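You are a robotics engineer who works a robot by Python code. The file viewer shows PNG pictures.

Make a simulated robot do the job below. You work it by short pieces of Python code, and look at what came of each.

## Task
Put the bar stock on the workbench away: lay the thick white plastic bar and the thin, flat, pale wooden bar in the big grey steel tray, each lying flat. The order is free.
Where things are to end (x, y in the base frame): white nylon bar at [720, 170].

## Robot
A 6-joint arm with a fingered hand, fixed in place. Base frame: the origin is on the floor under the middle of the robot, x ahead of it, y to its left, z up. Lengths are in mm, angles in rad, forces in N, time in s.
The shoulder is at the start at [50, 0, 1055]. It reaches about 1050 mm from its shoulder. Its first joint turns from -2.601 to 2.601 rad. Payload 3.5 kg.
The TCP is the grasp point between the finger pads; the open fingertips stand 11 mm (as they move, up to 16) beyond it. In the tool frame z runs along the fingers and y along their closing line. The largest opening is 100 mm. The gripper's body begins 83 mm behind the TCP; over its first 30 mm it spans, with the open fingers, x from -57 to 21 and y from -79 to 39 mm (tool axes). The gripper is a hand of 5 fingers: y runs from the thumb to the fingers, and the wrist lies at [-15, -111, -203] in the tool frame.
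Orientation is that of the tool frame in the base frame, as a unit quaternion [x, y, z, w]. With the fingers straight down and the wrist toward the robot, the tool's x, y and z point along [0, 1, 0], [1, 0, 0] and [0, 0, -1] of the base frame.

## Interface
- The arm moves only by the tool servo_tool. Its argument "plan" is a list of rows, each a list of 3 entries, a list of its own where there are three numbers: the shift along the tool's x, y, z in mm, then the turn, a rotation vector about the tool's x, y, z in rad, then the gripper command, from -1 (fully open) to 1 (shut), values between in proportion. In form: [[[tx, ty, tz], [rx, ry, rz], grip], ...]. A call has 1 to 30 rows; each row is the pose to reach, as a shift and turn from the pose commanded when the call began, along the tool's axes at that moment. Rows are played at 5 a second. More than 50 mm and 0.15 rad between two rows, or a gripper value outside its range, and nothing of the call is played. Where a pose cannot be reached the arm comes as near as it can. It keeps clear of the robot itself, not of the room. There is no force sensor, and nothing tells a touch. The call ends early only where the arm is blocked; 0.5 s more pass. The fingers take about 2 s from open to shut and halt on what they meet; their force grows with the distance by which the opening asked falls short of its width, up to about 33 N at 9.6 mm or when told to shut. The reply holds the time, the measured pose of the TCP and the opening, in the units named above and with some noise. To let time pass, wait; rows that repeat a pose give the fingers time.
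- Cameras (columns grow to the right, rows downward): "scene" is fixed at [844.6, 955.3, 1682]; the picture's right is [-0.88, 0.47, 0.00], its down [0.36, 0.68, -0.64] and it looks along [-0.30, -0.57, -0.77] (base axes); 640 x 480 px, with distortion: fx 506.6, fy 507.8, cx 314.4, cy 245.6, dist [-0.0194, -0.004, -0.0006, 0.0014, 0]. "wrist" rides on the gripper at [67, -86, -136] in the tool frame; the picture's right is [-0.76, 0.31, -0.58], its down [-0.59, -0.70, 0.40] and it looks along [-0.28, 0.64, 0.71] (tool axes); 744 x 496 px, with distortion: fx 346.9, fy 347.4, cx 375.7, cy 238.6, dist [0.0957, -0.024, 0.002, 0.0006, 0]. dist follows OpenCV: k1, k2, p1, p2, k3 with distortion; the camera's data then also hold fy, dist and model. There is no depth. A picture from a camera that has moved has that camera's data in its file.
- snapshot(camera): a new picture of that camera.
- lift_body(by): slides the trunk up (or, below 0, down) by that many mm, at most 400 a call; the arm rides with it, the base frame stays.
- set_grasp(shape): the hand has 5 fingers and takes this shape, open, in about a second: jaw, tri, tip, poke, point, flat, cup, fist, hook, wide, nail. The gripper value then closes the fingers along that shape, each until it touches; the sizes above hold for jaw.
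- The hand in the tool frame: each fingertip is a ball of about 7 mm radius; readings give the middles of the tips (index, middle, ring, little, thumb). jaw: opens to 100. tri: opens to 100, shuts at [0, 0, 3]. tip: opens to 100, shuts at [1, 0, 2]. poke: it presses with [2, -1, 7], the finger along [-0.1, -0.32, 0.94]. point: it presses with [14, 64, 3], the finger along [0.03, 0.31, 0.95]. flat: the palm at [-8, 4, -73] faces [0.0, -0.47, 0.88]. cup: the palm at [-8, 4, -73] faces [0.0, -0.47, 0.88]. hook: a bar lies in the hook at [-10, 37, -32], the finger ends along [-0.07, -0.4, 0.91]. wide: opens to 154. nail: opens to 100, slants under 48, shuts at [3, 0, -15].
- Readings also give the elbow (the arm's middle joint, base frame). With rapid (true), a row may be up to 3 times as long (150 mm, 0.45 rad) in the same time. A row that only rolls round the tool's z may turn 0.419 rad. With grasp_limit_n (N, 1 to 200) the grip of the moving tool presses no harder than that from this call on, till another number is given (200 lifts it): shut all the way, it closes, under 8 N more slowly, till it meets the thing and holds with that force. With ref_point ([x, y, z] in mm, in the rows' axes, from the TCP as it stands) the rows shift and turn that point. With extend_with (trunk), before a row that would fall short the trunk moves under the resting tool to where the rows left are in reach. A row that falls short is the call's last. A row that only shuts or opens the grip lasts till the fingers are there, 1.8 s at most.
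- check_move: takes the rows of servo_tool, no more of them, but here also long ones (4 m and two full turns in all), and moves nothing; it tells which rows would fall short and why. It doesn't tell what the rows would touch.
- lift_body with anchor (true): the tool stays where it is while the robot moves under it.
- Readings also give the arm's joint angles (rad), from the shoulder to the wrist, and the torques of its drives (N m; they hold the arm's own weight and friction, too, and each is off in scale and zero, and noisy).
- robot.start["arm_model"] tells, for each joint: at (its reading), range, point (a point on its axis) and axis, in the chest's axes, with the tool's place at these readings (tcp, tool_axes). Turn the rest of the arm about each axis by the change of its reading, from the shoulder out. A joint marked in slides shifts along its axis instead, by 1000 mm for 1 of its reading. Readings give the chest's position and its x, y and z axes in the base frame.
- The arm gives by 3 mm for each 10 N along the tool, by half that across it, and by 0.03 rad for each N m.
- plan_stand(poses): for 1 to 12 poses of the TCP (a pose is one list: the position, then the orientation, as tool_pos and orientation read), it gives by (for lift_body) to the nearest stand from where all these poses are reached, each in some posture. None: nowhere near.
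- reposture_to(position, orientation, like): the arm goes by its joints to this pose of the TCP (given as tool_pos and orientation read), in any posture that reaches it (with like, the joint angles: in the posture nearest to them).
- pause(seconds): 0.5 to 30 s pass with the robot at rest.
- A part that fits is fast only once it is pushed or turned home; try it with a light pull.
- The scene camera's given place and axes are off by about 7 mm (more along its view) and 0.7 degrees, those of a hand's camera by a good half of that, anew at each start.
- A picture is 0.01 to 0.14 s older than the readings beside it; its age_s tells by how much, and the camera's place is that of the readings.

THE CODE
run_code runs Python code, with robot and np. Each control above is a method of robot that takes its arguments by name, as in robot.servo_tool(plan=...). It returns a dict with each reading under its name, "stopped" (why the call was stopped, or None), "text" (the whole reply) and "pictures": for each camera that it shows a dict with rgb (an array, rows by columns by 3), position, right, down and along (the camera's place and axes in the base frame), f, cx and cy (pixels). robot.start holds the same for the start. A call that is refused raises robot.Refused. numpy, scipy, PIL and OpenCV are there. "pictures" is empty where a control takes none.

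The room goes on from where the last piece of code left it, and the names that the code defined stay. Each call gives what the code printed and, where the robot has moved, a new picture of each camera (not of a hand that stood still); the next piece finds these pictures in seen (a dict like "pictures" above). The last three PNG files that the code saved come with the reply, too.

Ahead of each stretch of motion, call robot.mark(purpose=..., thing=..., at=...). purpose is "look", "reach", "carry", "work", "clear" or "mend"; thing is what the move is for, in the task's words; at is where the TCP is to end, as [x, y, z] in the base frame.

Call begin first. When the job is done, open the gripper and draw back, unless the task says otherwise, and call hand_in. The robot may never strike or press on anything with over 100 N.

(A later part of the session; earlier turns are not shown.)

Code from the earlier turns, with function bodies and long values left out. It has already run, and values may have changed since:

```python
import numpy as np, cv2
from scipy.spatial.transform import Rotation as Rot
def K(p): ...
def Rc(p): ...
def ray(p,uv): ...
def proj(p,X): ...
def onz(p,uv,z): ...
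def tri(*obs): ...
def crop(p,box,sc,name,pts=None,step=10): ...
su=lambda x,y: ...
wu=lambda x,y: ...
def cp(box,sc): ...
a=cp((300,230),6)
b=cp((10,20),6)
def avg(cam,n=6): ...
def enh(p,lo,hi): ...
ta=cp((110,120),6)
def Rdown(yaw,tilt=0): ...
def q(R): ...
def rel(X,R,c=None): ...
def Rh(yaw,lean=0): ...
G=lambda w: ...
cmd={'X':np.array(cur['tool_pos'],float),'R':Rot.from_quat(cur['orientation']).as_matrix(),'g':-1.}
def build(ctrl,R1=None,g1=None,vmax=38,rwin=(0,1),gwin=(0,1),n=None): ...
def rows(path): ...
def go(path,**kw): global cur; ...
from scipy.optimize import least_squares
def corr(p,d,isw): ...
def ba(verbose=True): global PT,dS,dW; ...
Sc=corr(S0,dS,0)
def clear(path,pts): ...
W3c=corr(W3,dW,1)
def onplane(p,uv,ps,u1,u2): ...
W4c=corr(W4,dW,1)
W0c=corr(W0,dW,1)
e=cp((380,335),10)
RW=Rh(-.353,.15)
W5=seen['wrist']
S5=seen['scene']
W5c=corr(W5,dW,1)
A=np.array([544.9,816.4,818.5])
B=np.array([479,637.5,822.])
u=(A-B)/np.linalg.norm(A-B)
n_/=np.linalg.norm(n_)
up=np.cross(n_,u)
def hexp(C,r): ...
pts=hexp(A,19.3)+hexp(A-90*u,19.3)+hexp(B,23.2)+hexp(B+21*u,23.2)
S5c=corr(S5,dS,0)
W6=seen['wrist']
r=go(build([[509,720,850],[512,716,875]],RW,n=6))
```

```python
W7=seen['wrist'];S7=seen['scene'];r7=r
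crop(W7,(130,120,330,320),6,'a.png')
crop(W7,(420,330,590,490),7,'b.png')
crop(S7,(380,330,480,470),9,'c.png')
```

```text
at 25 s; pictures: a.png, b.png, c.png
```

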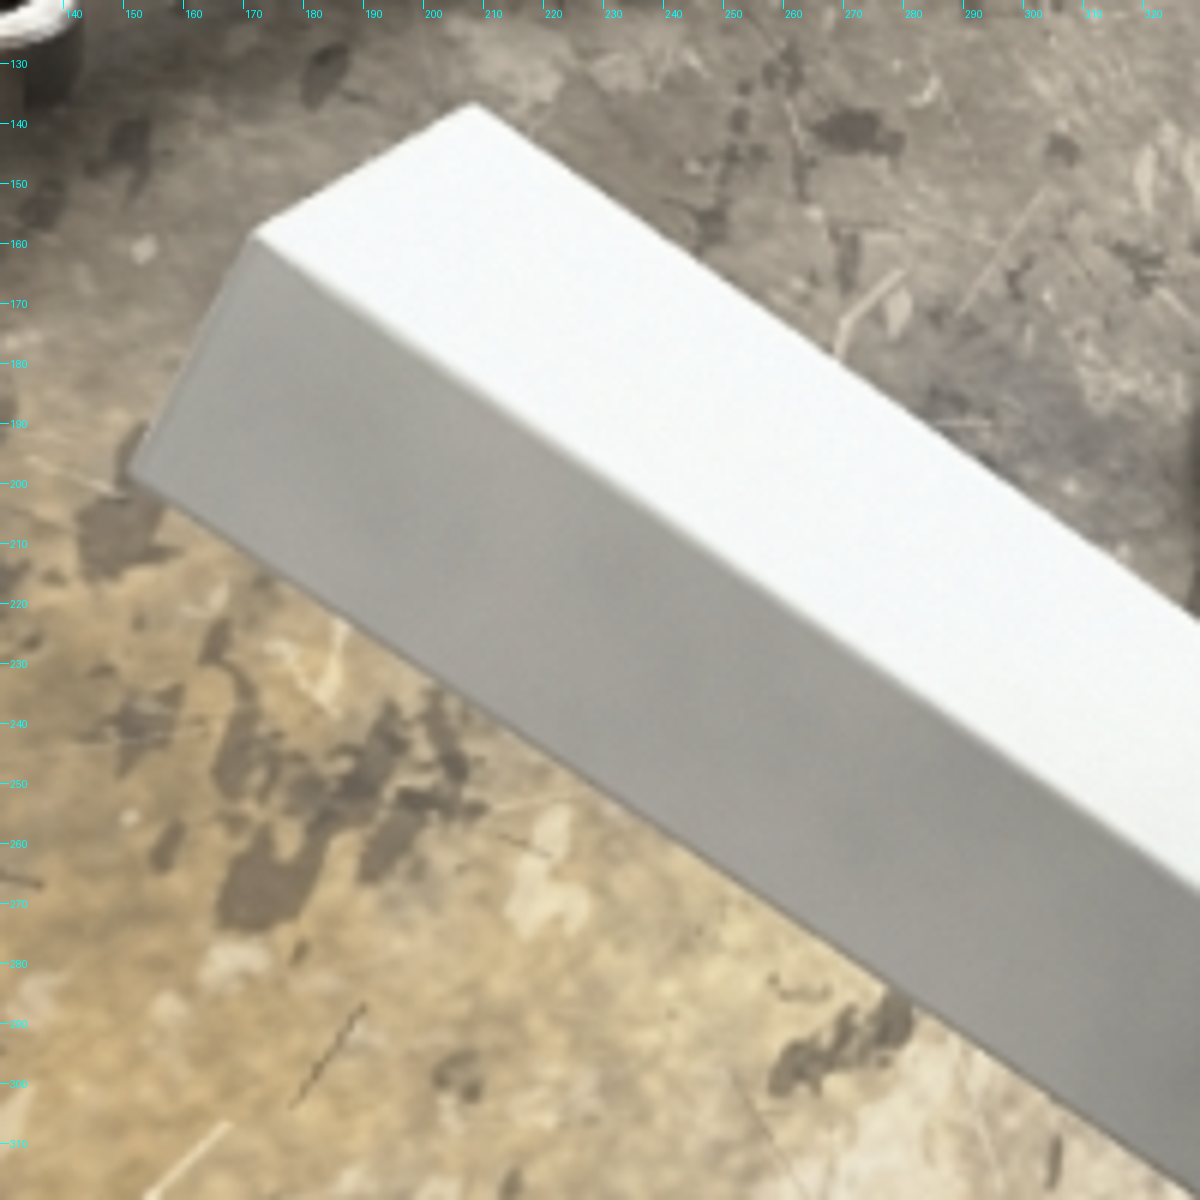

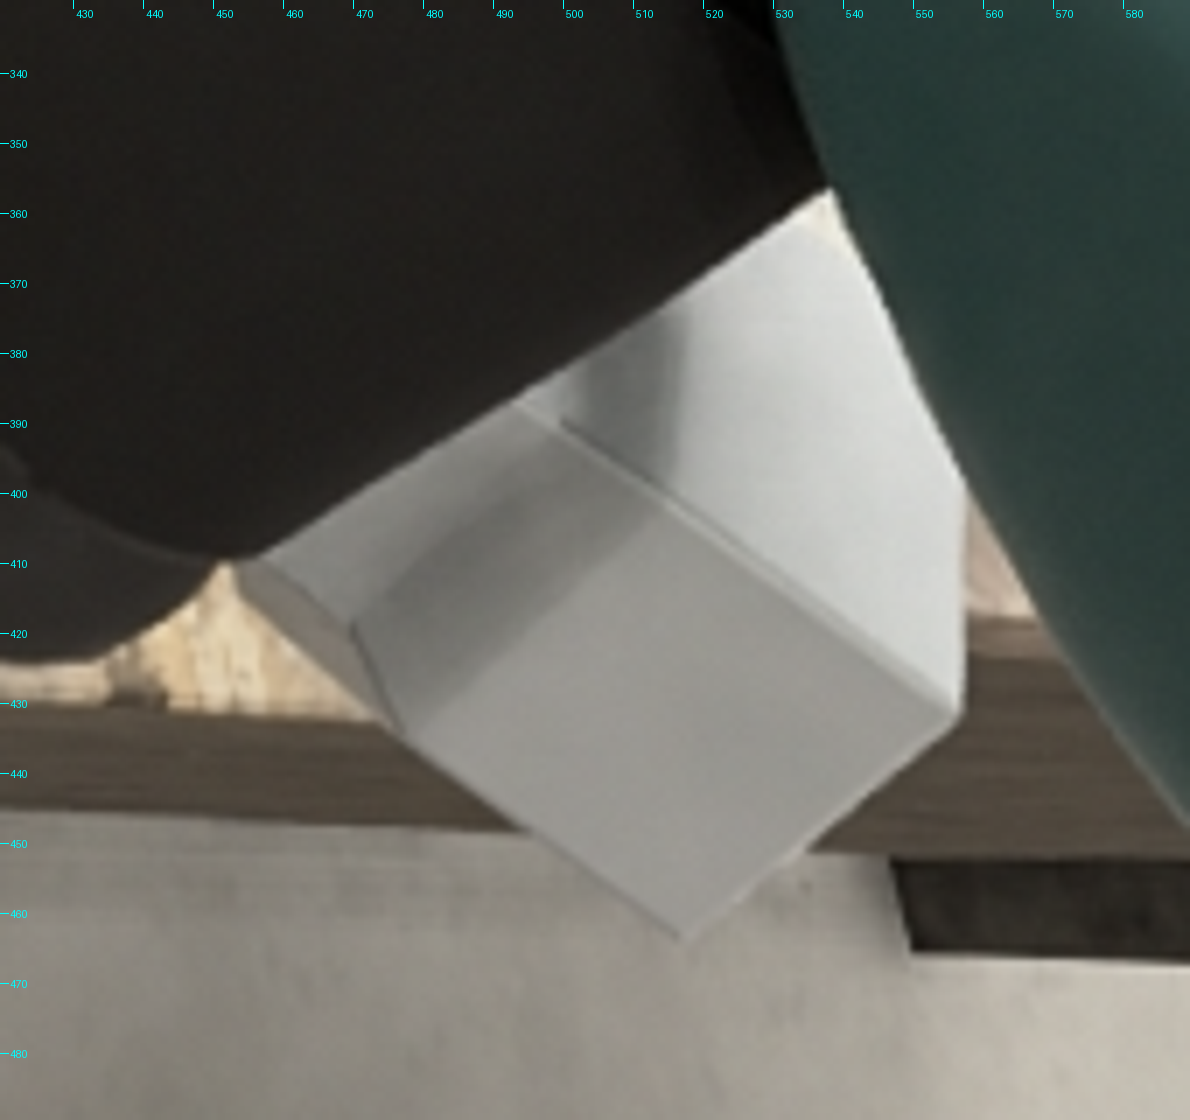

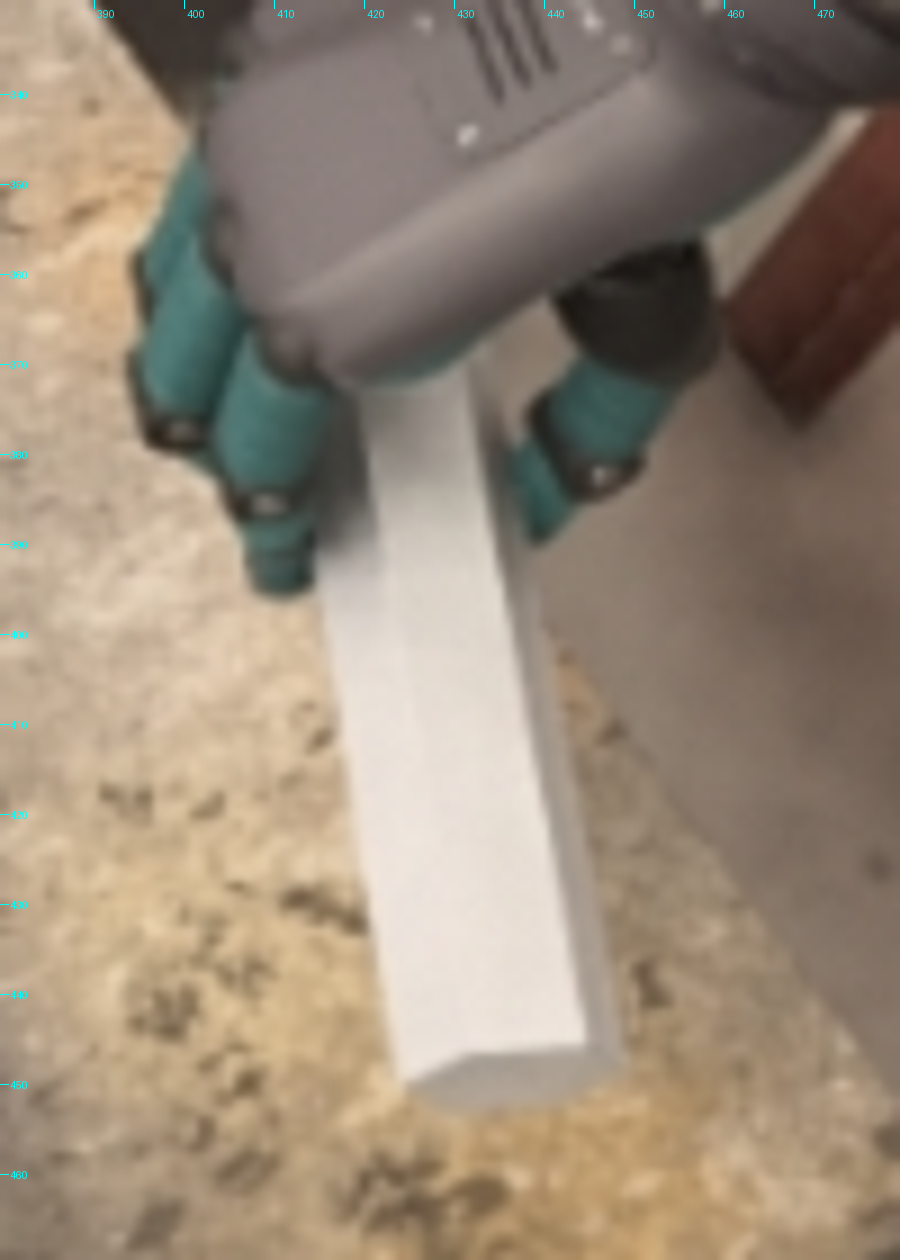

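```python
a7=cp((130,120),6);b7=cp((420,330),7);c7=cp((380,330),9)
def hv(s,r,k): t=np.radians(60*k);return np.array([r*np.cos(t),s,r*np.sin(t)])   # bar frame: y along the bar, 0 at the plain end
def fitbar(ob,x0,free=False):
    def f(x):
        R=Rot.from_euler('ZXY',x[3:6]).as_matrix();r_=[]
        r1,r2,L=(x[6:9] if free else BAR)
        for p,uv,(h,k) in ob:
            P=hv(0,r1,k) if h==0 else hv(-L,r2,k)
            r_+=list(proj(p,x[:3]+R@P)[0]-uv)
        if free: r_+=[(x[6]-19.3)/.7,(x[7]-23.2)/.7,(x[8]-191)/1.5]
        return np.array(r_)
    s_=least_squares(f,np.r_[x0,BAR] if free else np.array(x0,float),x_scale='jac');print('res',s_.fun.round(1));return s_.x
BAR=np.array([19.3,23.2,191.])
W6c=corr(W6,dW,1);W7c=corr(W7,dW,1);S7c=corr(S7,dS,0)
x0=fitbar([(Sc,e(662,1225),(0,2)),(Sc,e(698,1250),(0,3)),(Sc,e(466,1288),(0,0)),(Sc,e(535,1253),(0,1)),(W0c,b(193,152),(0,2)),(W0c,b(128,234),(0,3)),(W0c,b(990,1104),(1,2)),(W0c,b(1157,1083),(1,0)),(W0c,b(897,1186),(1,3)),(W0c,b(1117,1056),(1,1)),(Sc,e(372,152),(1,2)),(Sc,e(164,228),(1,0)),(W5c,(153,251),(0,2)),(W5c,(140,278),(0,3)),(W5c,(180,224),(0,1)),(W5c,(433,441),(1,3))],[545,816,818,-.35,0,0],True)
print(x0.round(3));BAR=x0[6:9]
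x6=fitbar([(W6c,(155,178),(0,2)),(W6c,(137.5,217),(0,3)),(W6c,(192,150.5),(0,1)),(W6c,(520,454),(1,3)),(W6c,(556,423),(1,2))],x0[:6]);print(x6.round(3))
x7=fitbar([(W7c,a7(252,232),(0,2)),(W7c,a7(128,475),(0,3)),(W7c,a7(474,99),(0,1)),(W7c,b7(683,943),(1,3)),(W7c,b7(963,716),(1,2)),(S7c,c7(588,1044),(0,2)),(S7c,c7(626,1066),(0,3)),(S7c,c7(466,1053),(0,1)),(S7c,c7(403,1084),(0,0))],x0[:6]+[0,0,58,0,0,0]);print(x7.round(3))
Rt=Rot.from_quat(r7['orientation']).as_matrix();Xt=np.array(r7['tool_pos'])
Rb=Rot.from_euler('ZXY',x7[3:6]).as_matrix();Cb=x7[:3]+Rb@[0,-(BAR[2]+9)/2,0]
print('centre',Cb,'in tool',Rt.T@(Cb-Xt))
for t in r7['fingertips']: print((Rb.T@(Xt+Rt@t-Cb)).round(1))
```

```text
res [-0.4 -0.1 -0.2 -0.4 -0.1 -0.7  0.6 -1.1 -0.   0.5 -0.2  1.2 -0.8  0.
 -0.5  0.7 -0.5  0.6  0.3 -0.3 -0.5 -0.3  0.1 -0.2 -0.  -1.4 -0.2  0.1
 -0.6  0.2  0.4 -0.9  0.2  0.8  0.2]
[ 5.44533e+02  8.16018e+02  8.17516e+02 -3.58000e-01 -2.20000e-02
  1.40000e-02  1.94720e+01  2.37620e+01  1.91232e+02]
res [ 0.4 -0.8  0.4  1.  -0.7 -0.2 -0.8  0.4  0.6 -0.4]
[ 5.44920e+02  8.16828e+02  8.15939e+02 -3.88000e-01 -2.70000e-02
  2.00000e-03]
res [-0.1  0.1  0.2 -0.8 -0.9  0.7  0.1  0.1 -0.1 -0.1 -0.6 -0.7 -0.4  0.
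  0.1 -1.1 -0.8 -0.8]
[ 5.56598e+02  8.09736e+02  8.78326e+02 -4.60000e-01 -2.10000e-02
  3.10000e-02]
centre [512.15022402 720.05253378 880.45755271] in tool [ 4.61364758 -2.21624721 -5.51036907]
[22.9  4.  -8.6]
[ 19.7 -10.7 -11.6]
[ 21.7 -28.  -10.7]
[ 26.6 -45.2  -2.2]
[-21.8  -5.1  -8.5]
at 25 s; pictures: none, as the robot has not moved
```

```python
cT=Rt.T@(Cb-Xt);RbT=Rt.T@Rb
RP=Rh(-.18,.15)
XP=np.array([720,171,0.])-RP@cT;XP[2]=815.5
barT=np.array([cT+RbT@[dx,s,-18] for s in np.linspace(-100,100,15) for dx in (-20,20)])
path=build([[516,708,960],[530,660,1020],[600,470,1010],[715,215,1020],[XP[0]+3,XP[1]+14,950],[XP[0],XP[1],900],[XP[0],XP[1],835]],RP,vmax=38,rwin=(.15,.8))
print(XP,len(path),clear(path,barT));print([p[0].round().tolist() for p in path])
for nm,P in [('gearbox',[661,651,912]),('gearbox2',[677,616,911]),('housing',[690,560,900])]:
    print(nm,min(np.linalg.norm(X+barT@R.T-P,axis=1).min() for X,R,g in path).round())
print('min y of bar',[(int((X+barT@R.T)[:,1].min()),int(X[2])) for X,R,g in path[-9:]])
print('shelf edge',[onz(Sc,su(*uv),948).round() for uv in [(845,360),(270,550)]])
t=robot.check_move(plan=rows(path))['text'];print(t)
```

```text
[721.5111599  166.92524263 815.5       ] 26 [273, 272, 270, 264, 252, 230, 204, 177, 151, 130, 115, 110, 108, 105, 100, 94, 87, 82, 82, 54, 20, 7, 19, 37, 47, 51]
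[[512.0, 716.0, 876.0], [512.0, 715.0, 882.0], [513.0, 713.0, 894.0], [516.0, 707.0, 914.0], [521.0, 691.0, 938.0], [531.0, 665.0, 959.0], [542.0, 634.0, 974.0], [555.0, 600.0, 984.0], [568.0, 566.0, 990.0], [582.0, 532.0, 995.0], [596.0, 497.0, 997.0], [609.0, 463.0, 998.0], [623.0, 428.0, 997.0], [637.0, 394.0, 995.0], [651.0, 360.0, 991.0], [665.0, 326.0, 985.0], [678.0, 292.0, 978.0], [691.0, 259.0, 967.0], [703.0, 227.0, 952.0], [714.0, 199.0, 931.0], [720.0, 179.0, 903.0], [721.0, 170.0, 875.0], [722.0, 168.0, 854.0], [722.0, 167.0, 842.0], [722.0, 167.0, 836.0], [722.0, 167.0, 835.0]]
gearbox 73.0
gearbox2 79.0
housing 88.0
min y of bar [(161, 967), (129, 952), (100, 930), (81, 903), (72, 875), (69, 854), (69, 841), (69, 836), (69, 835)]
shelf edge [array([439.,  29., 948.]), array([892.,  32., 948.])]
every row is in reach
fingertips at the last pose, as now bent (base frame): [[744.0, 169.0, 831.0], [736.0, 154.0, 828.0], [733.0, 138.0, 830.0], [733.0, 120.0, 838.0], [699.0, 173.0, 832.0]]
at 25 s; pictures: scene, wrist
```

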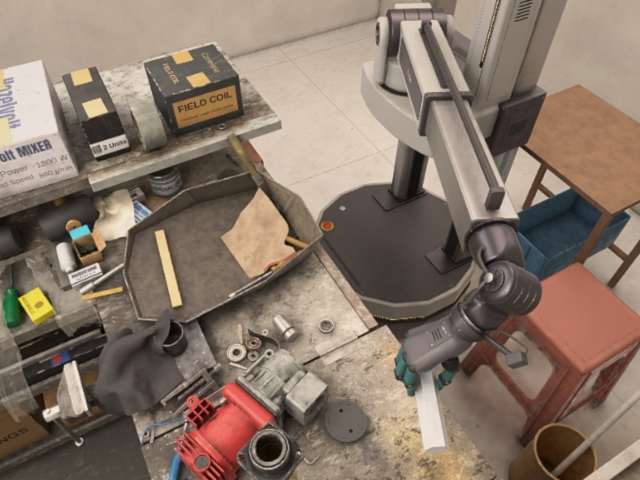

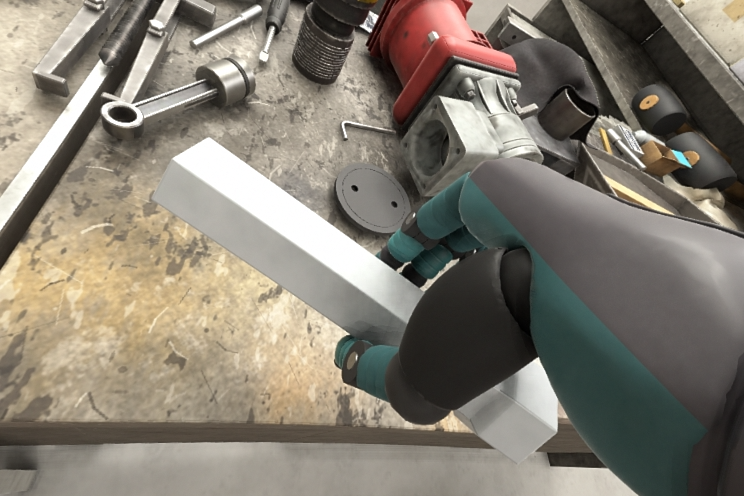

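```python
b4=cp((430,320),5)
for uv in [b4(888,738),b4(958,878)]:
    print(onplane(W4c,uv,Sc,(128,230),(184,190)),onplane(W4c,uv,W3c,(465.5,430),(477.5,494)))
print([onz(Sc,(184,190),z).round() for z in (835,845,855,865)])
for uv in [b4(522,270),b4(590,878)]: print('floor',onz(W4c,uv,800).round())
```

```text
[790.4  63.2 837.7] [791.3  60.7 836.4]
[778.9  63.5 842.6] [779.5  61.4 841.6]
[array([704.,  25., 835.]), array([705.,  36., 845.]), array([707.,  47., 855.]), array([709.,  58., 865.])]
floor [842.  68. 800.]
floor [776.  57. 800.]
at 25 s; pictures: none, as the robot has not moved
```

```python
XP=np.array([720,172,0.])-RP@cT;XP[2]=815.5
path=build([[516,708,960],[530,660,1020],[600,470,1010],[715,225,1020],[XP[0]+4,XP[1]+22,950],[XP[0]+4,XP[1]+20,900],[XP[0]+3,XP[1]+13,845]],RP,vmax=38,rwin=(.15,.8))
print(clear(path,barT))
robot.mark(purpose='carry',thing='thick white plastic bar',at=XP.round(1).tolist())
r=go(path)
```

```text
[273, 272, 270, 263, 249, 226, 199, 172, 147, 126, 113, 110, 107, 104, 98, 91, 82, 78, 78, 42, 19, 19, 29, 39, 43]
time: 30.7
tool_pos: [726.1, 179.8, 843.9]
orientation: [0.768, 0.636, 0.059, -0.048]
opening: 26.5
shape: jaw
fingertips: [[6.7, 20.4, 3.4], [-10.0, 15.9, 4.2], [-27.8, 16.0, 0.0], [-42.5, 25.1, -10.9], [0.6, -24.6, 1.8]]
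joint angles: [-0.271, 1.55, 0.0, 0.099, -0.199, -0.916, 0.578]
joint torques: [-0.06, 19.54, -0.56, -0.77, -0.29, 1.12, 0.1]
elbow: [515.9, 128.2, 1043.8]
joints allow a turn about the tool's z of: [1.92, -2.793]
trunk travel left (down, up): [-550.0, 160.0]
chest position: [0.4, 2.1, 1053.9]
chest axes: [[1.0, 0.0, 0.0004], [0.0, 1.0, -0.0011], [-0.0004, 0.0011, 1.0]]
cmd [724.5 180.9 845. ] rot err [ 0.002  -0.0017 -0.0076]
at 31 s; pictures: scene, wrist
```

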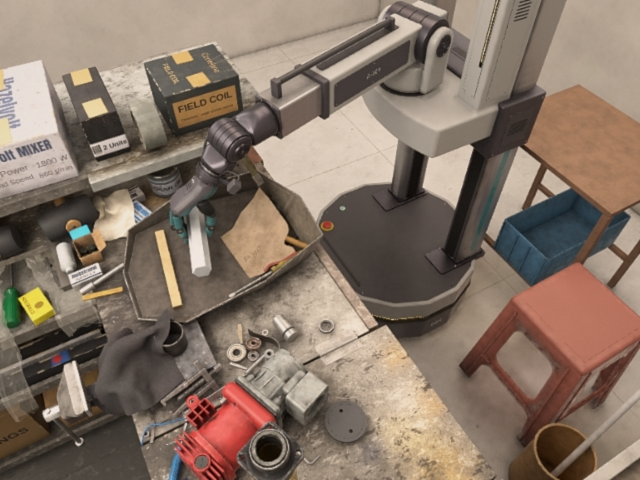

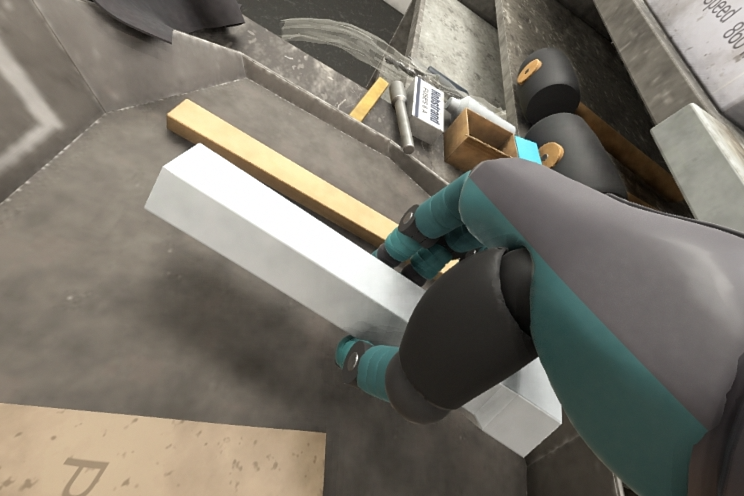

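```python
W8=seen['wrist'];S8=seen['scene'];r8=r;W8c=corr(W8,dW,1);S8c=corr(S8,dS,0)
crop(W8,(130,120,330,320),6,'a.png')
crop(enh(W8,0,200),(450,340,650,496),6,'b.png')
crop(S8,(150,190,260,300),9,'c.png')
```

```text
at 31 s; pictures: a.png, b.png, c.png
```

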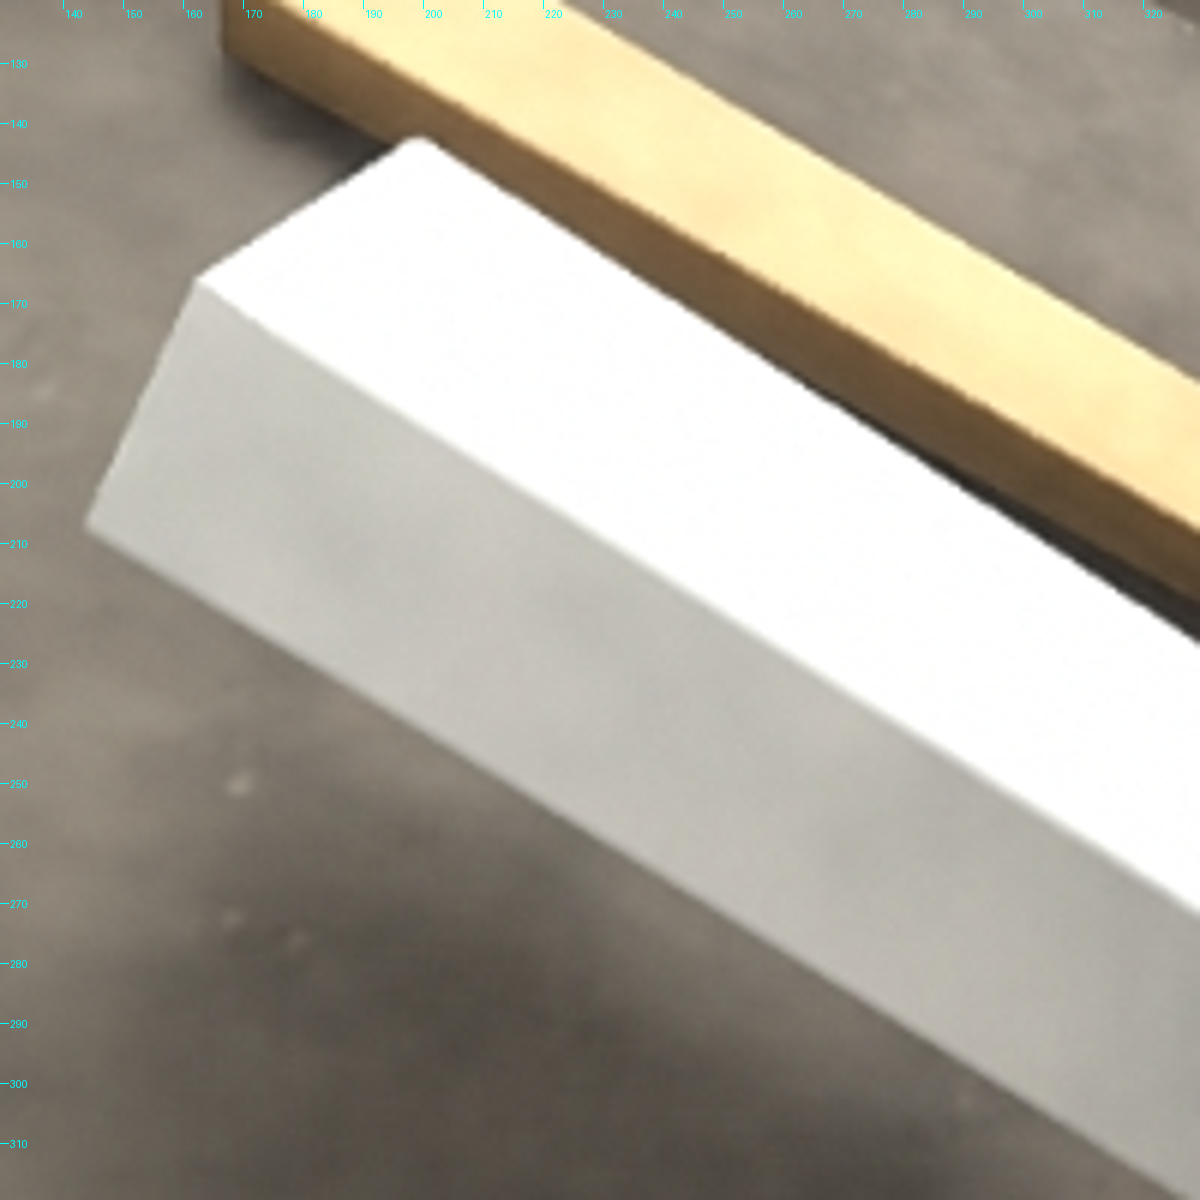

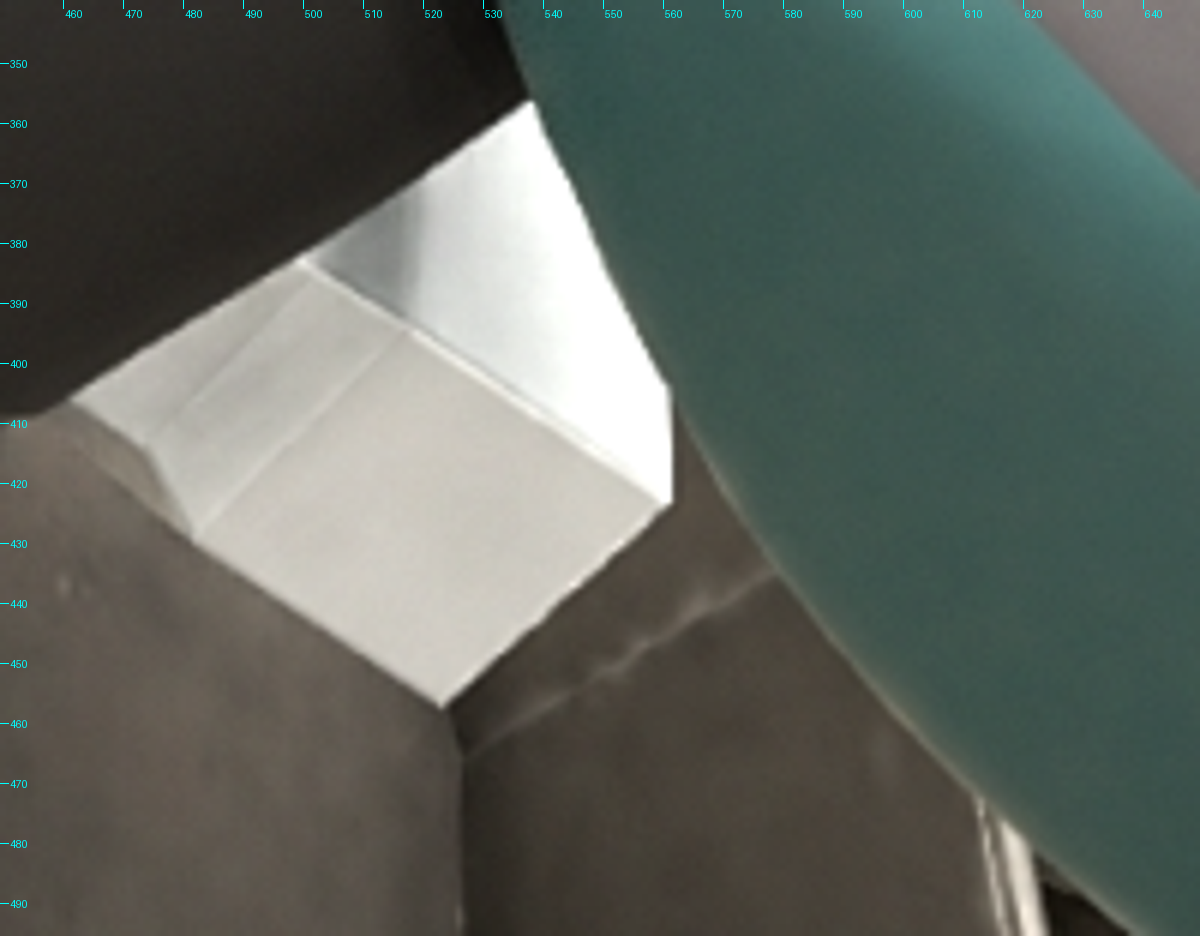

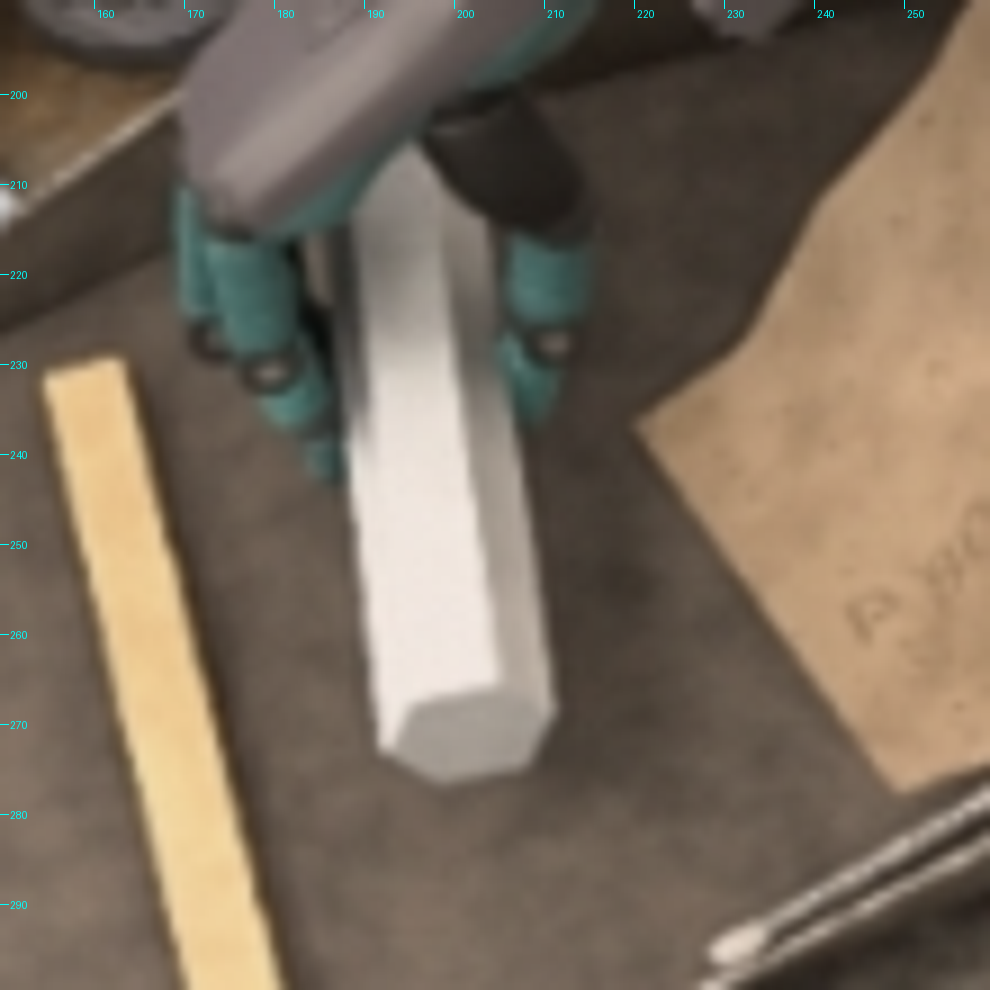

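```python
b8=cp((450,340),6);c8=cp((150,190),9)
x8=fitbar([(W8c,a7(196,278),(0,2)),(W8c,a7(84,527),(0,3)),(W8c,a7(418,133),(0,1)),(W8c,b8(443,709),(1,3)),(W8c,b8(674,502),(1,2)),(S8c,c8(501,684),(0,2)),(S8c,c8(559,708),(0,3)),(S8c,c8(411,703),(0,1)),(S8c,c8(379,750),(0,0)),(S8c,c8(440,783),(0,5)),(S8c,c8(527,766),(0,4))],[750,280,848,-.28,0,0]);print(x8.round(3))
Rb=Rot.from_euler('ZXY',x8[3:6]).as_matrix();Cb=x8[:3]+Rb@[0,-(BAR[2]+9)/2,0];print('centre',Cb.round(1))
print('floor corner',onz(W8c,b8(463,760),800).round(),'rim',onplane(W8c,b8(1010,880),Sc,(184,190),(250,172)),'paper',tri((Sc,ta(663,705)),(W8c,(325.5,433))))
d=np.array([720,171.])-Cb[:2]
XF=np.r_[cmd['X'][:2]+d,816.]
print(XF,'head end y at the end',(x8[:3]+Rb@[0,-200,0])[:2]+d)
if np.abs(d).max()<20 and abs(x8[4])<.07:
    r=go(build([[XF[0],XF[1],828],XF],n=6))
```

```text
res [-0.2 -0.1  1.1 -1.3 -1.2  1.4  0.   0.2 -0.1 -0.1 -0.2 -0.4 -0.5  0.6
  0.2 -0.7  0.7 -0.5  0.2 -0.7 -0.2 -0.6]
[ 7.51216e+02  2.81930e+02  8.43675e+02 -2.69000e-01 -6.70000e-02
  2.20000e-02]
centre [724.6 185.6 850.4]
floor corner [686.  44. 800.] rim [675.8  65.1 868.7] paper (array([675.2, 174.8, 799.2]), [np.float64(0.2), np.float64(0.2)])
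[719.88099129 166.28160089 816.        ] head end y at the end [693.47563304  74.93692628]
time: 32.0
tool_pos: [722.1, 166.6, 815.7]
orientation: [0.765, 0.64, 0.059, -0.046]
opening: 26.0
shape: jaw
fingertips: [[6.7, 20.4, 3.4], [-10.0, 15.9, 4.2], [-27.8, 16.0, 0.0], [-42.5, 25.1, -10.9], [0.6, -24.6, 1.8]]
joint angles: [-0.25, 1.499, 0.0, 0.093, -0.187, -0.859, 0.553]
joint torques: [-0.53, 13.84, -0.65, -4.13, -0.07, 0.01, -0.01]
elbow: [506.8, 117.4, 1020.1]
joints allow a turn about the tool's z of: [2.094, -2.793]
trunk travel left (down, up): [-550.0, 160.0]
chest position: [0.1, 2.0, 1054.0]
chest axes: [[1.0, 0.0, 0.0007], [0.0, 1.0, -0.0009], [-0.0007, 0.0009, 1.0]]
cmd [719.9 166.3 816. ] rot err [-0.0013 -0.005   0.0021]
at 32 s; pictures: scene, wrist
```

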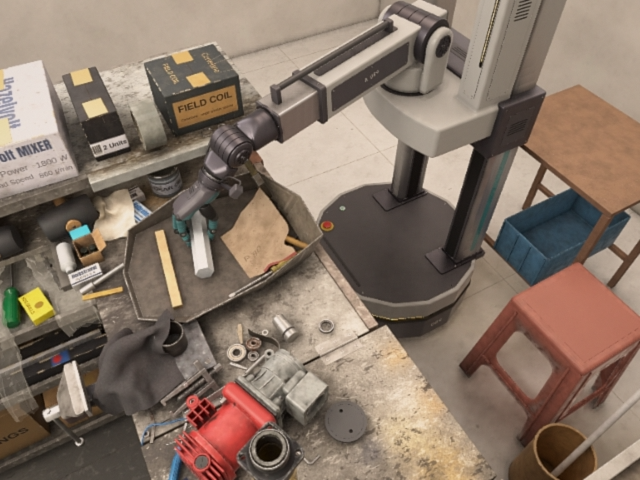

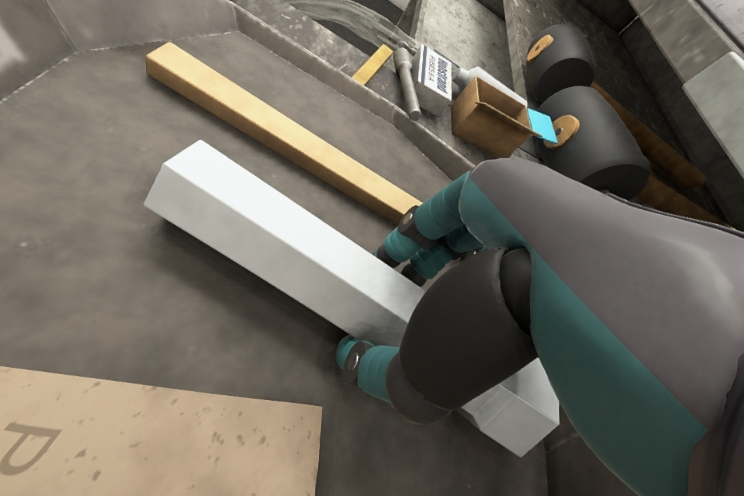

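```python
robot.mark(purpose='clear',thing='thick white plastic bar',at=XF.round(1).tolist())
r=go([(cmd['X'],cmd['R'],G(w)) for w in (24,32,42,54,62)])
```

```text
time: 34.5
tool_pos: [722.0, 166.7, 816.2]
orientation: [0.765, 0.64, 0.058, -0.045]
opening: 62.5
shape: jaw
fingertips: [[5.0, 30.8, 3.1], [-10.9, 46.1, 4.1], [-27.0, 37.9, -0.1], [-43.3, 40.5, -14.5], [1.4, -28.7, 2.3]]
joint angles: [-0.25, 1.499, 0.0, 0.094, -0.19, -0.857, 0.555]
joint torques: [-0.19, 14.42, -0.65, -2.27, -0.1, 0.2, 0.08]
elbow: [509.4, 116.5, 1023.4]
joints allow a turn about the tool's z of: [2.094, -2.793]
trunk travel left (down, up): [-550.0, 160.0]
chest position: [0.0, 2.0, 1053.9]
chest axes: [[1.0, 0.0, 0.0008], [0.0, 1.0, -0.0009], [-0.0008, 0.0009, 1.0]]
cmd [719.9 166.3 816. ] rot err [-0.0041 -0.0047  0.0021]
at 35 s; pictures: scene, wrist
```

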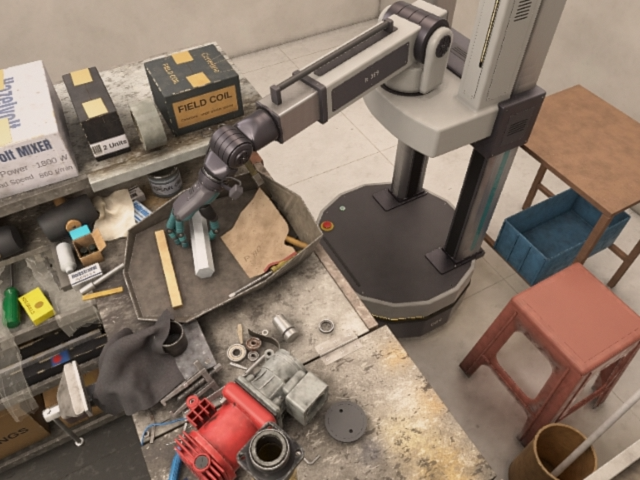

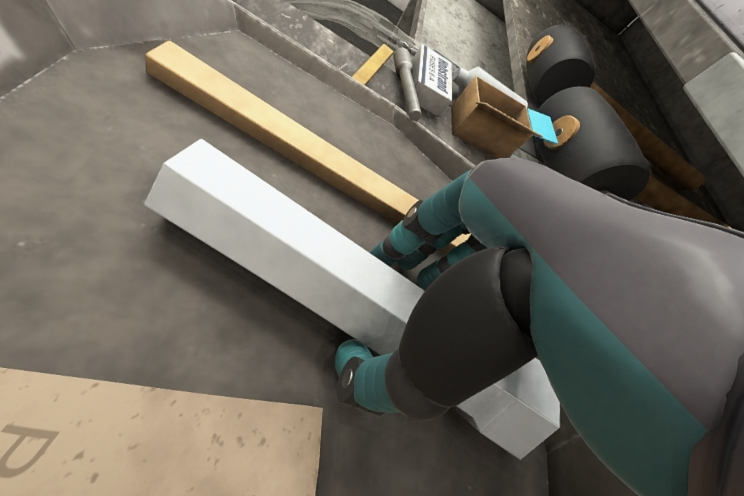

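```python
sn=robot.snapshot(camera='wrist');W9=sn['pictures']['wrist'];print(sn['text'])
W9c=corr(W9,dW,1);S9=seen['scene'];r9=r
crop(W9,(130,120,450,440),4,'a.png')
crop(enh(W9,0,200),(450,340,650,496),6,'b.png')
crop(S9,(150,190,260,300),9,'c.png')
```

```text
taken
at 35 s; pictures: a.png, b.png, c.png
```

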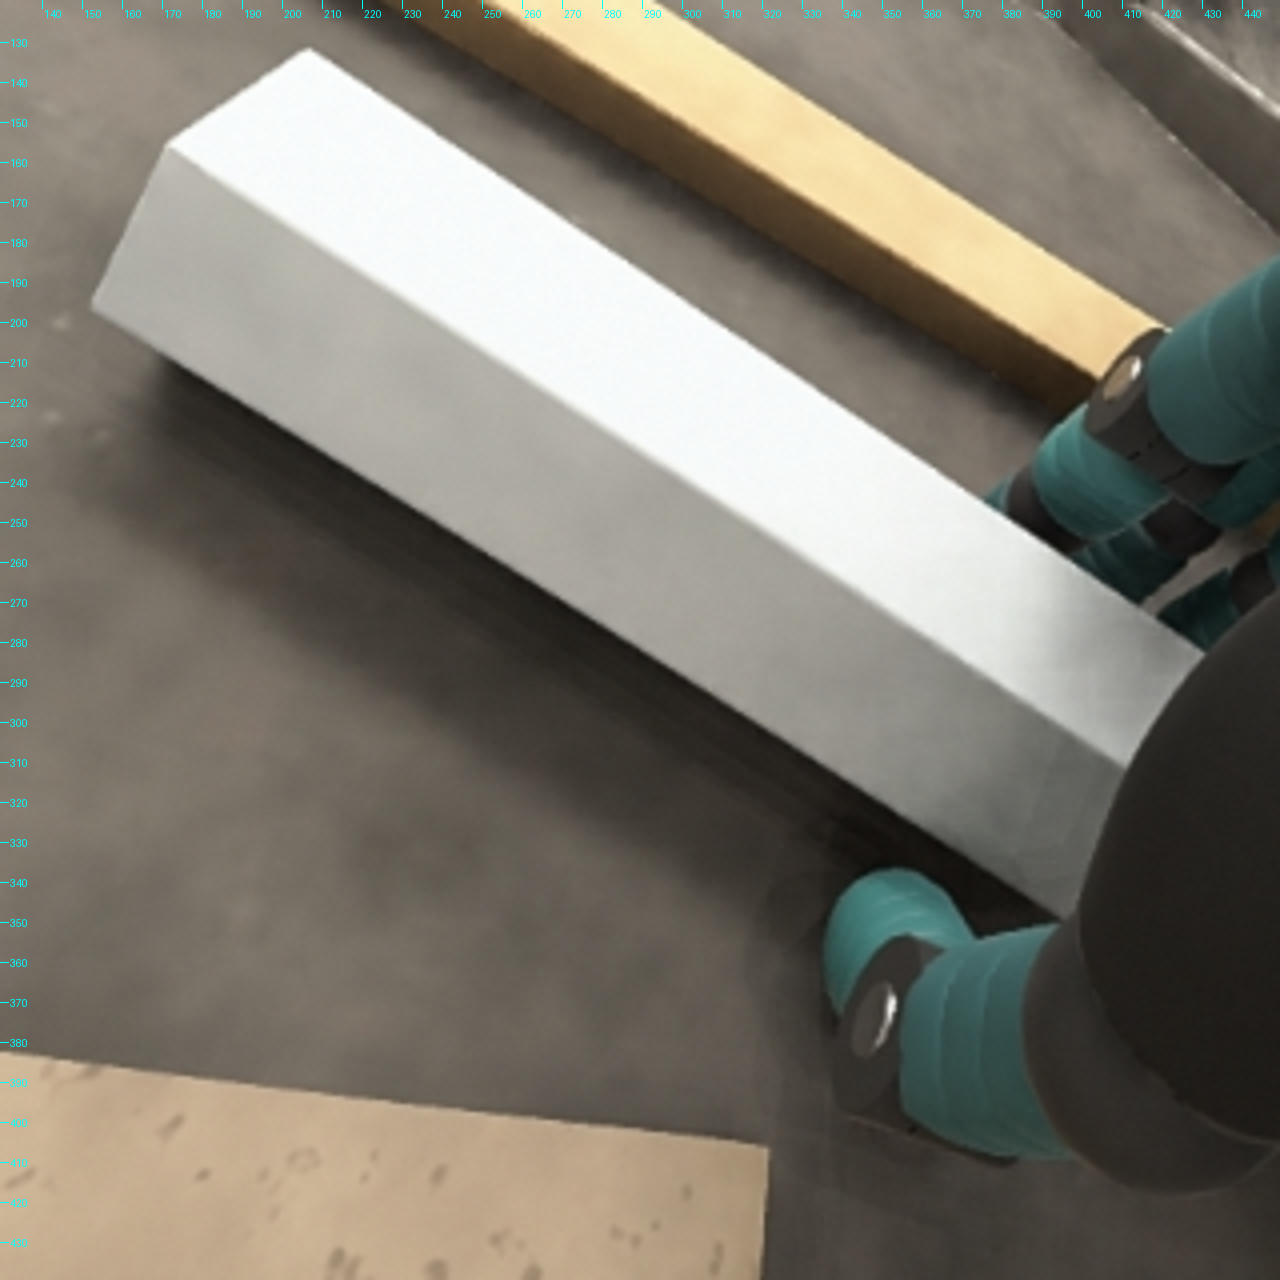

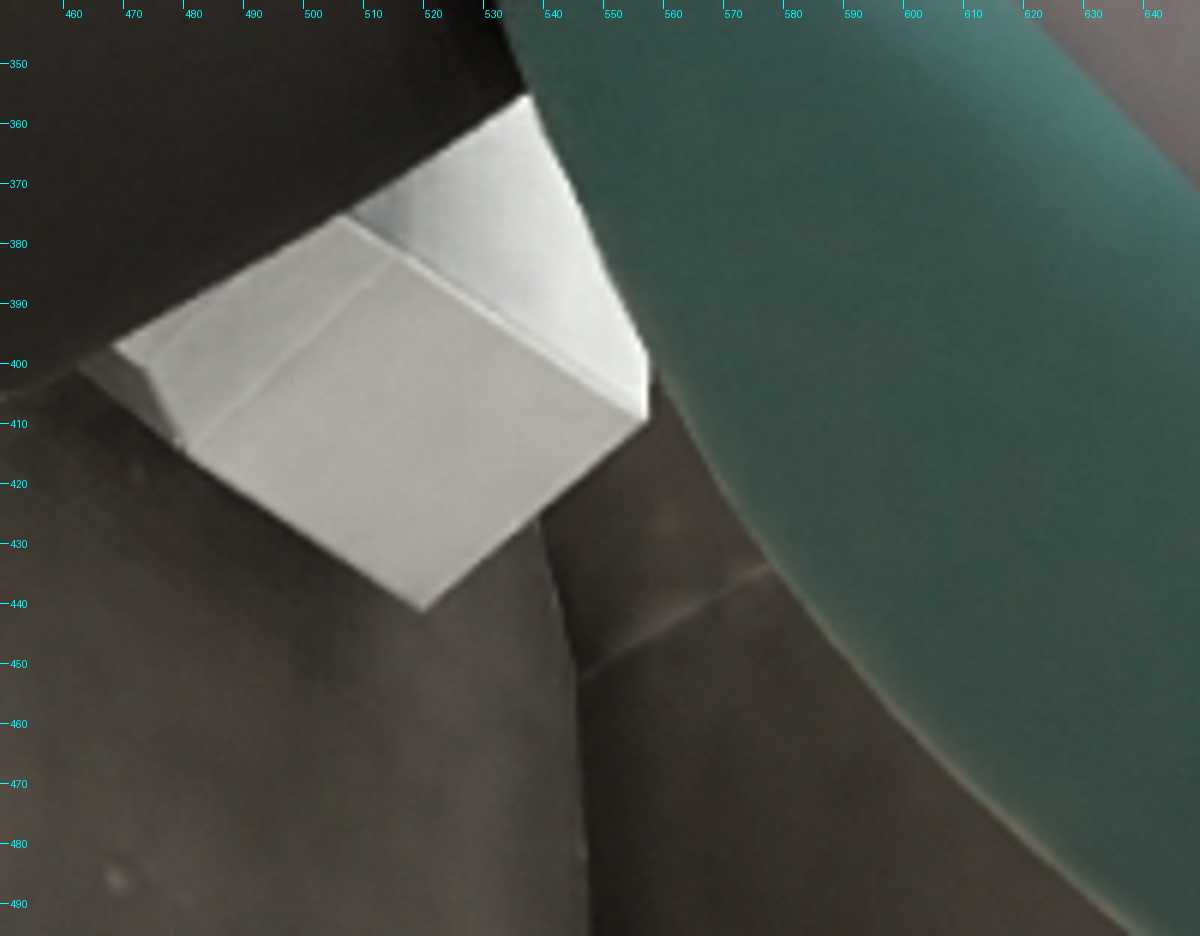

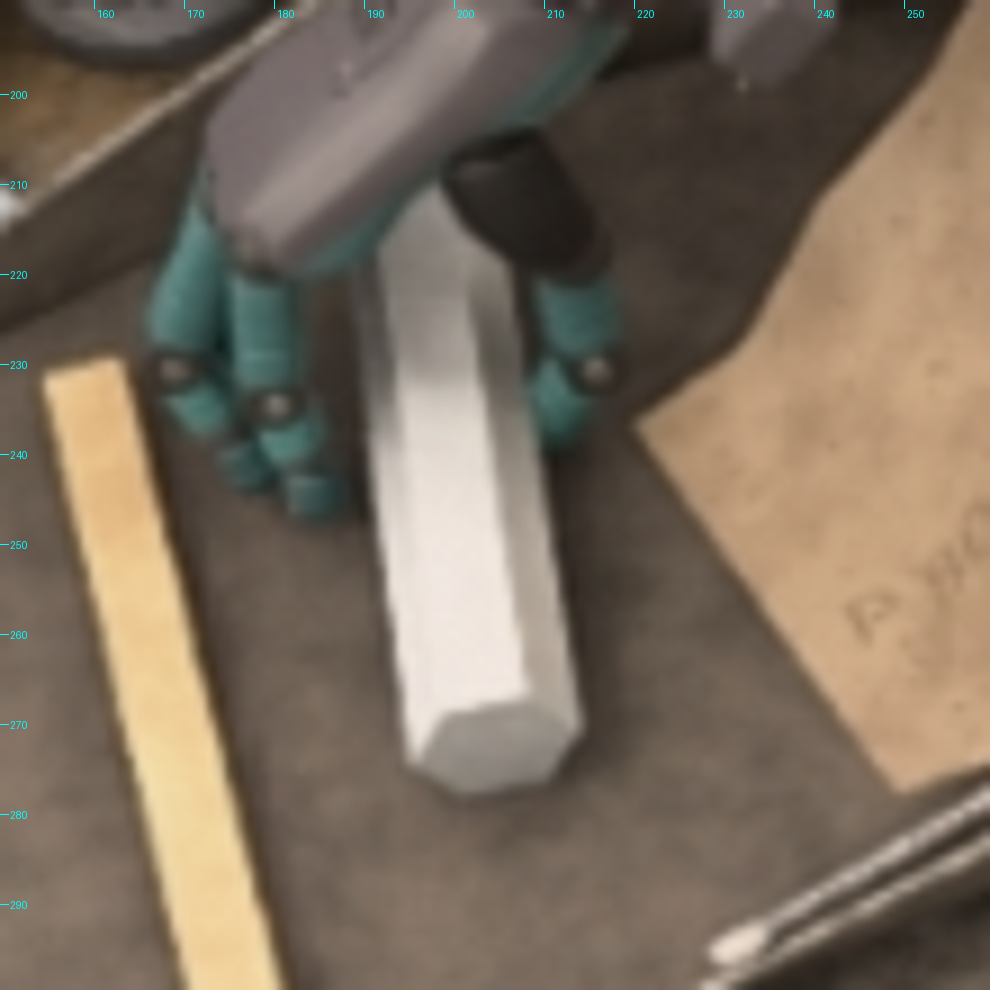

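```python
a9=cp((130,120),4)
S9=robot.snapshot(camera='scene')['pictures']['scene'];S9c=corr(S9,dS,0)
x9=fitbar([(W9c,a9(166,146),(0,2)),(W9c,a9(90,305),(0,3)),(W9c,a9(309,45),(0,1)),(W9c,b8(424,614),(1,3)),(W9c,b8(650,420),(1,2))],x8-[4,15,27,0,0,0]);print(x9.round(3))
Rb=Rot.from_euler('ZXY',x9[3:6]).as_matrix();Cb=x9[:3]+Rb@[0,-(BAR[2]+9)/2,0];print('centre',Cb.round(1))
Rt=Rot.from_quat(r9['orientation']).as_matrix();Xt=np.array(r9['tool_pos'])
print('in tool',(Rt.T@(Cb-Xt)).round(1))
crop(S9,(150,190,260,300),9,'c.png')
```

```text
res [ 0.5 -0.7 -0.1  0.3 -0.6  0.5 -0.1 -0.5  0.2  0.5]
[ 7.46563e+02  2.65933e+02  8.23211e+02 -2.27000e-01 -2.00000e-03
  1.00000e-03]
centre [724.1 168.4 823.4]
in tool [ 3.1  1.8 -6.9]
at 35 s; pictures: c.png
```

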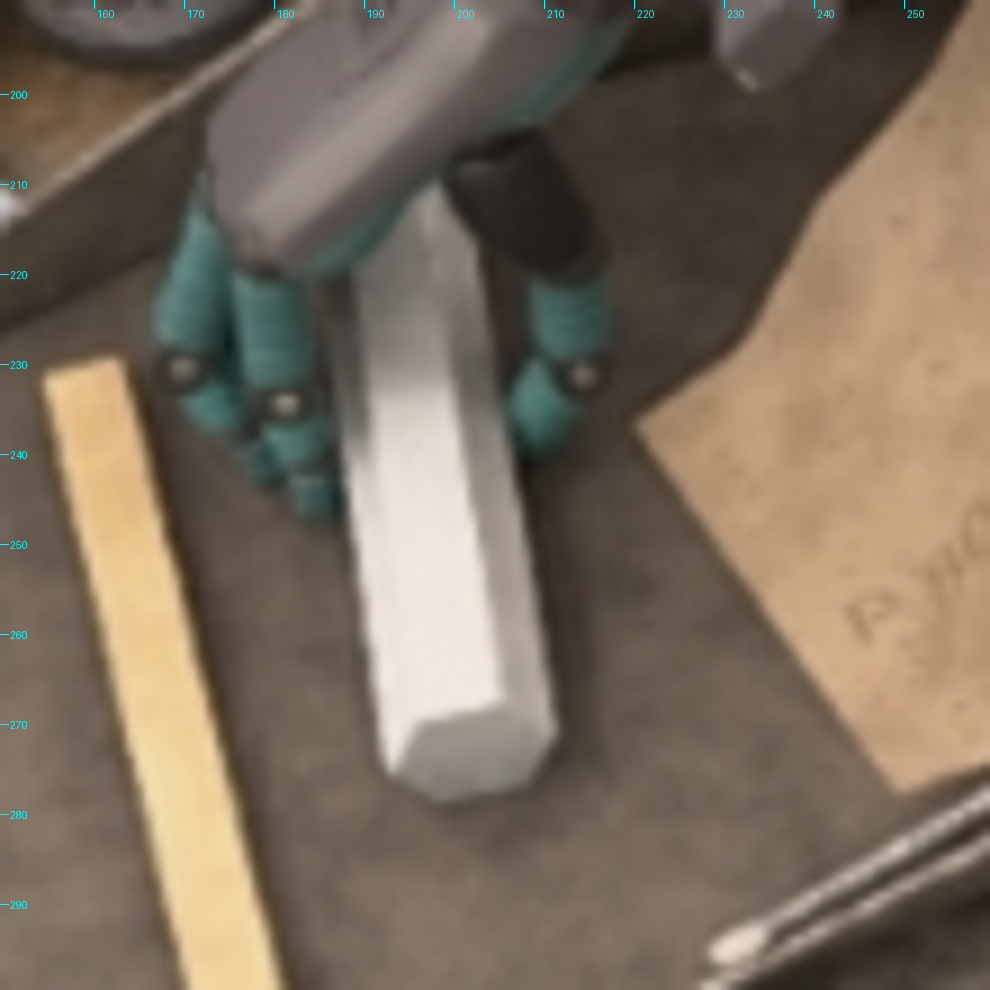

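```python
r_=robot.check_move(plan=[[[0,0,0],[0,0,0],G(62)]]);print(r_['text']);print({k:v for k,v in r_.items() if k not in('pictures','text')})
import re
tips=np.array(eval(re.search(r'\(base frame\): (\[\[.*\]\])',r_['text']).group(1)))
print(((tips-Cb)@Rb).round(1))
Wn=robot.snapshot(camera='wrist')['pictures']['wrist']
crop(Wn,(130,120,450,440),4,'a.png')
```

```text
every row is in reach
fingertips at the last pose, as now bent (base frame): [[754.0, 167.0, 812.0], [758.0, 149.0, 810.0], [752.0, 134.0, 811.0], [750.0, 116.0, 822.0], [691.0, 172.0, 812.0]]
{'stopped': None, 'every row is in reach': '', 'fingertips at the last pose, as now bent (base frame)': [[754.0, 167.0, 812.0], [758.0, 149.0, 810.0], [752.0, 134.0, 811.0], [750.0, 116.0, 822.0], [691.0, 172.0, 812.0]]}
[[ 29.5   5.4 -11.4]
 [ 37.4 -11.2 -13.4]
 [ 35.  -27.2 -12.5]
 [ 37.  -45.2  -1.5]
 [-33.   -3.9 -11.5]]
at 35 s; pictures: scene, wrist, a.png
```

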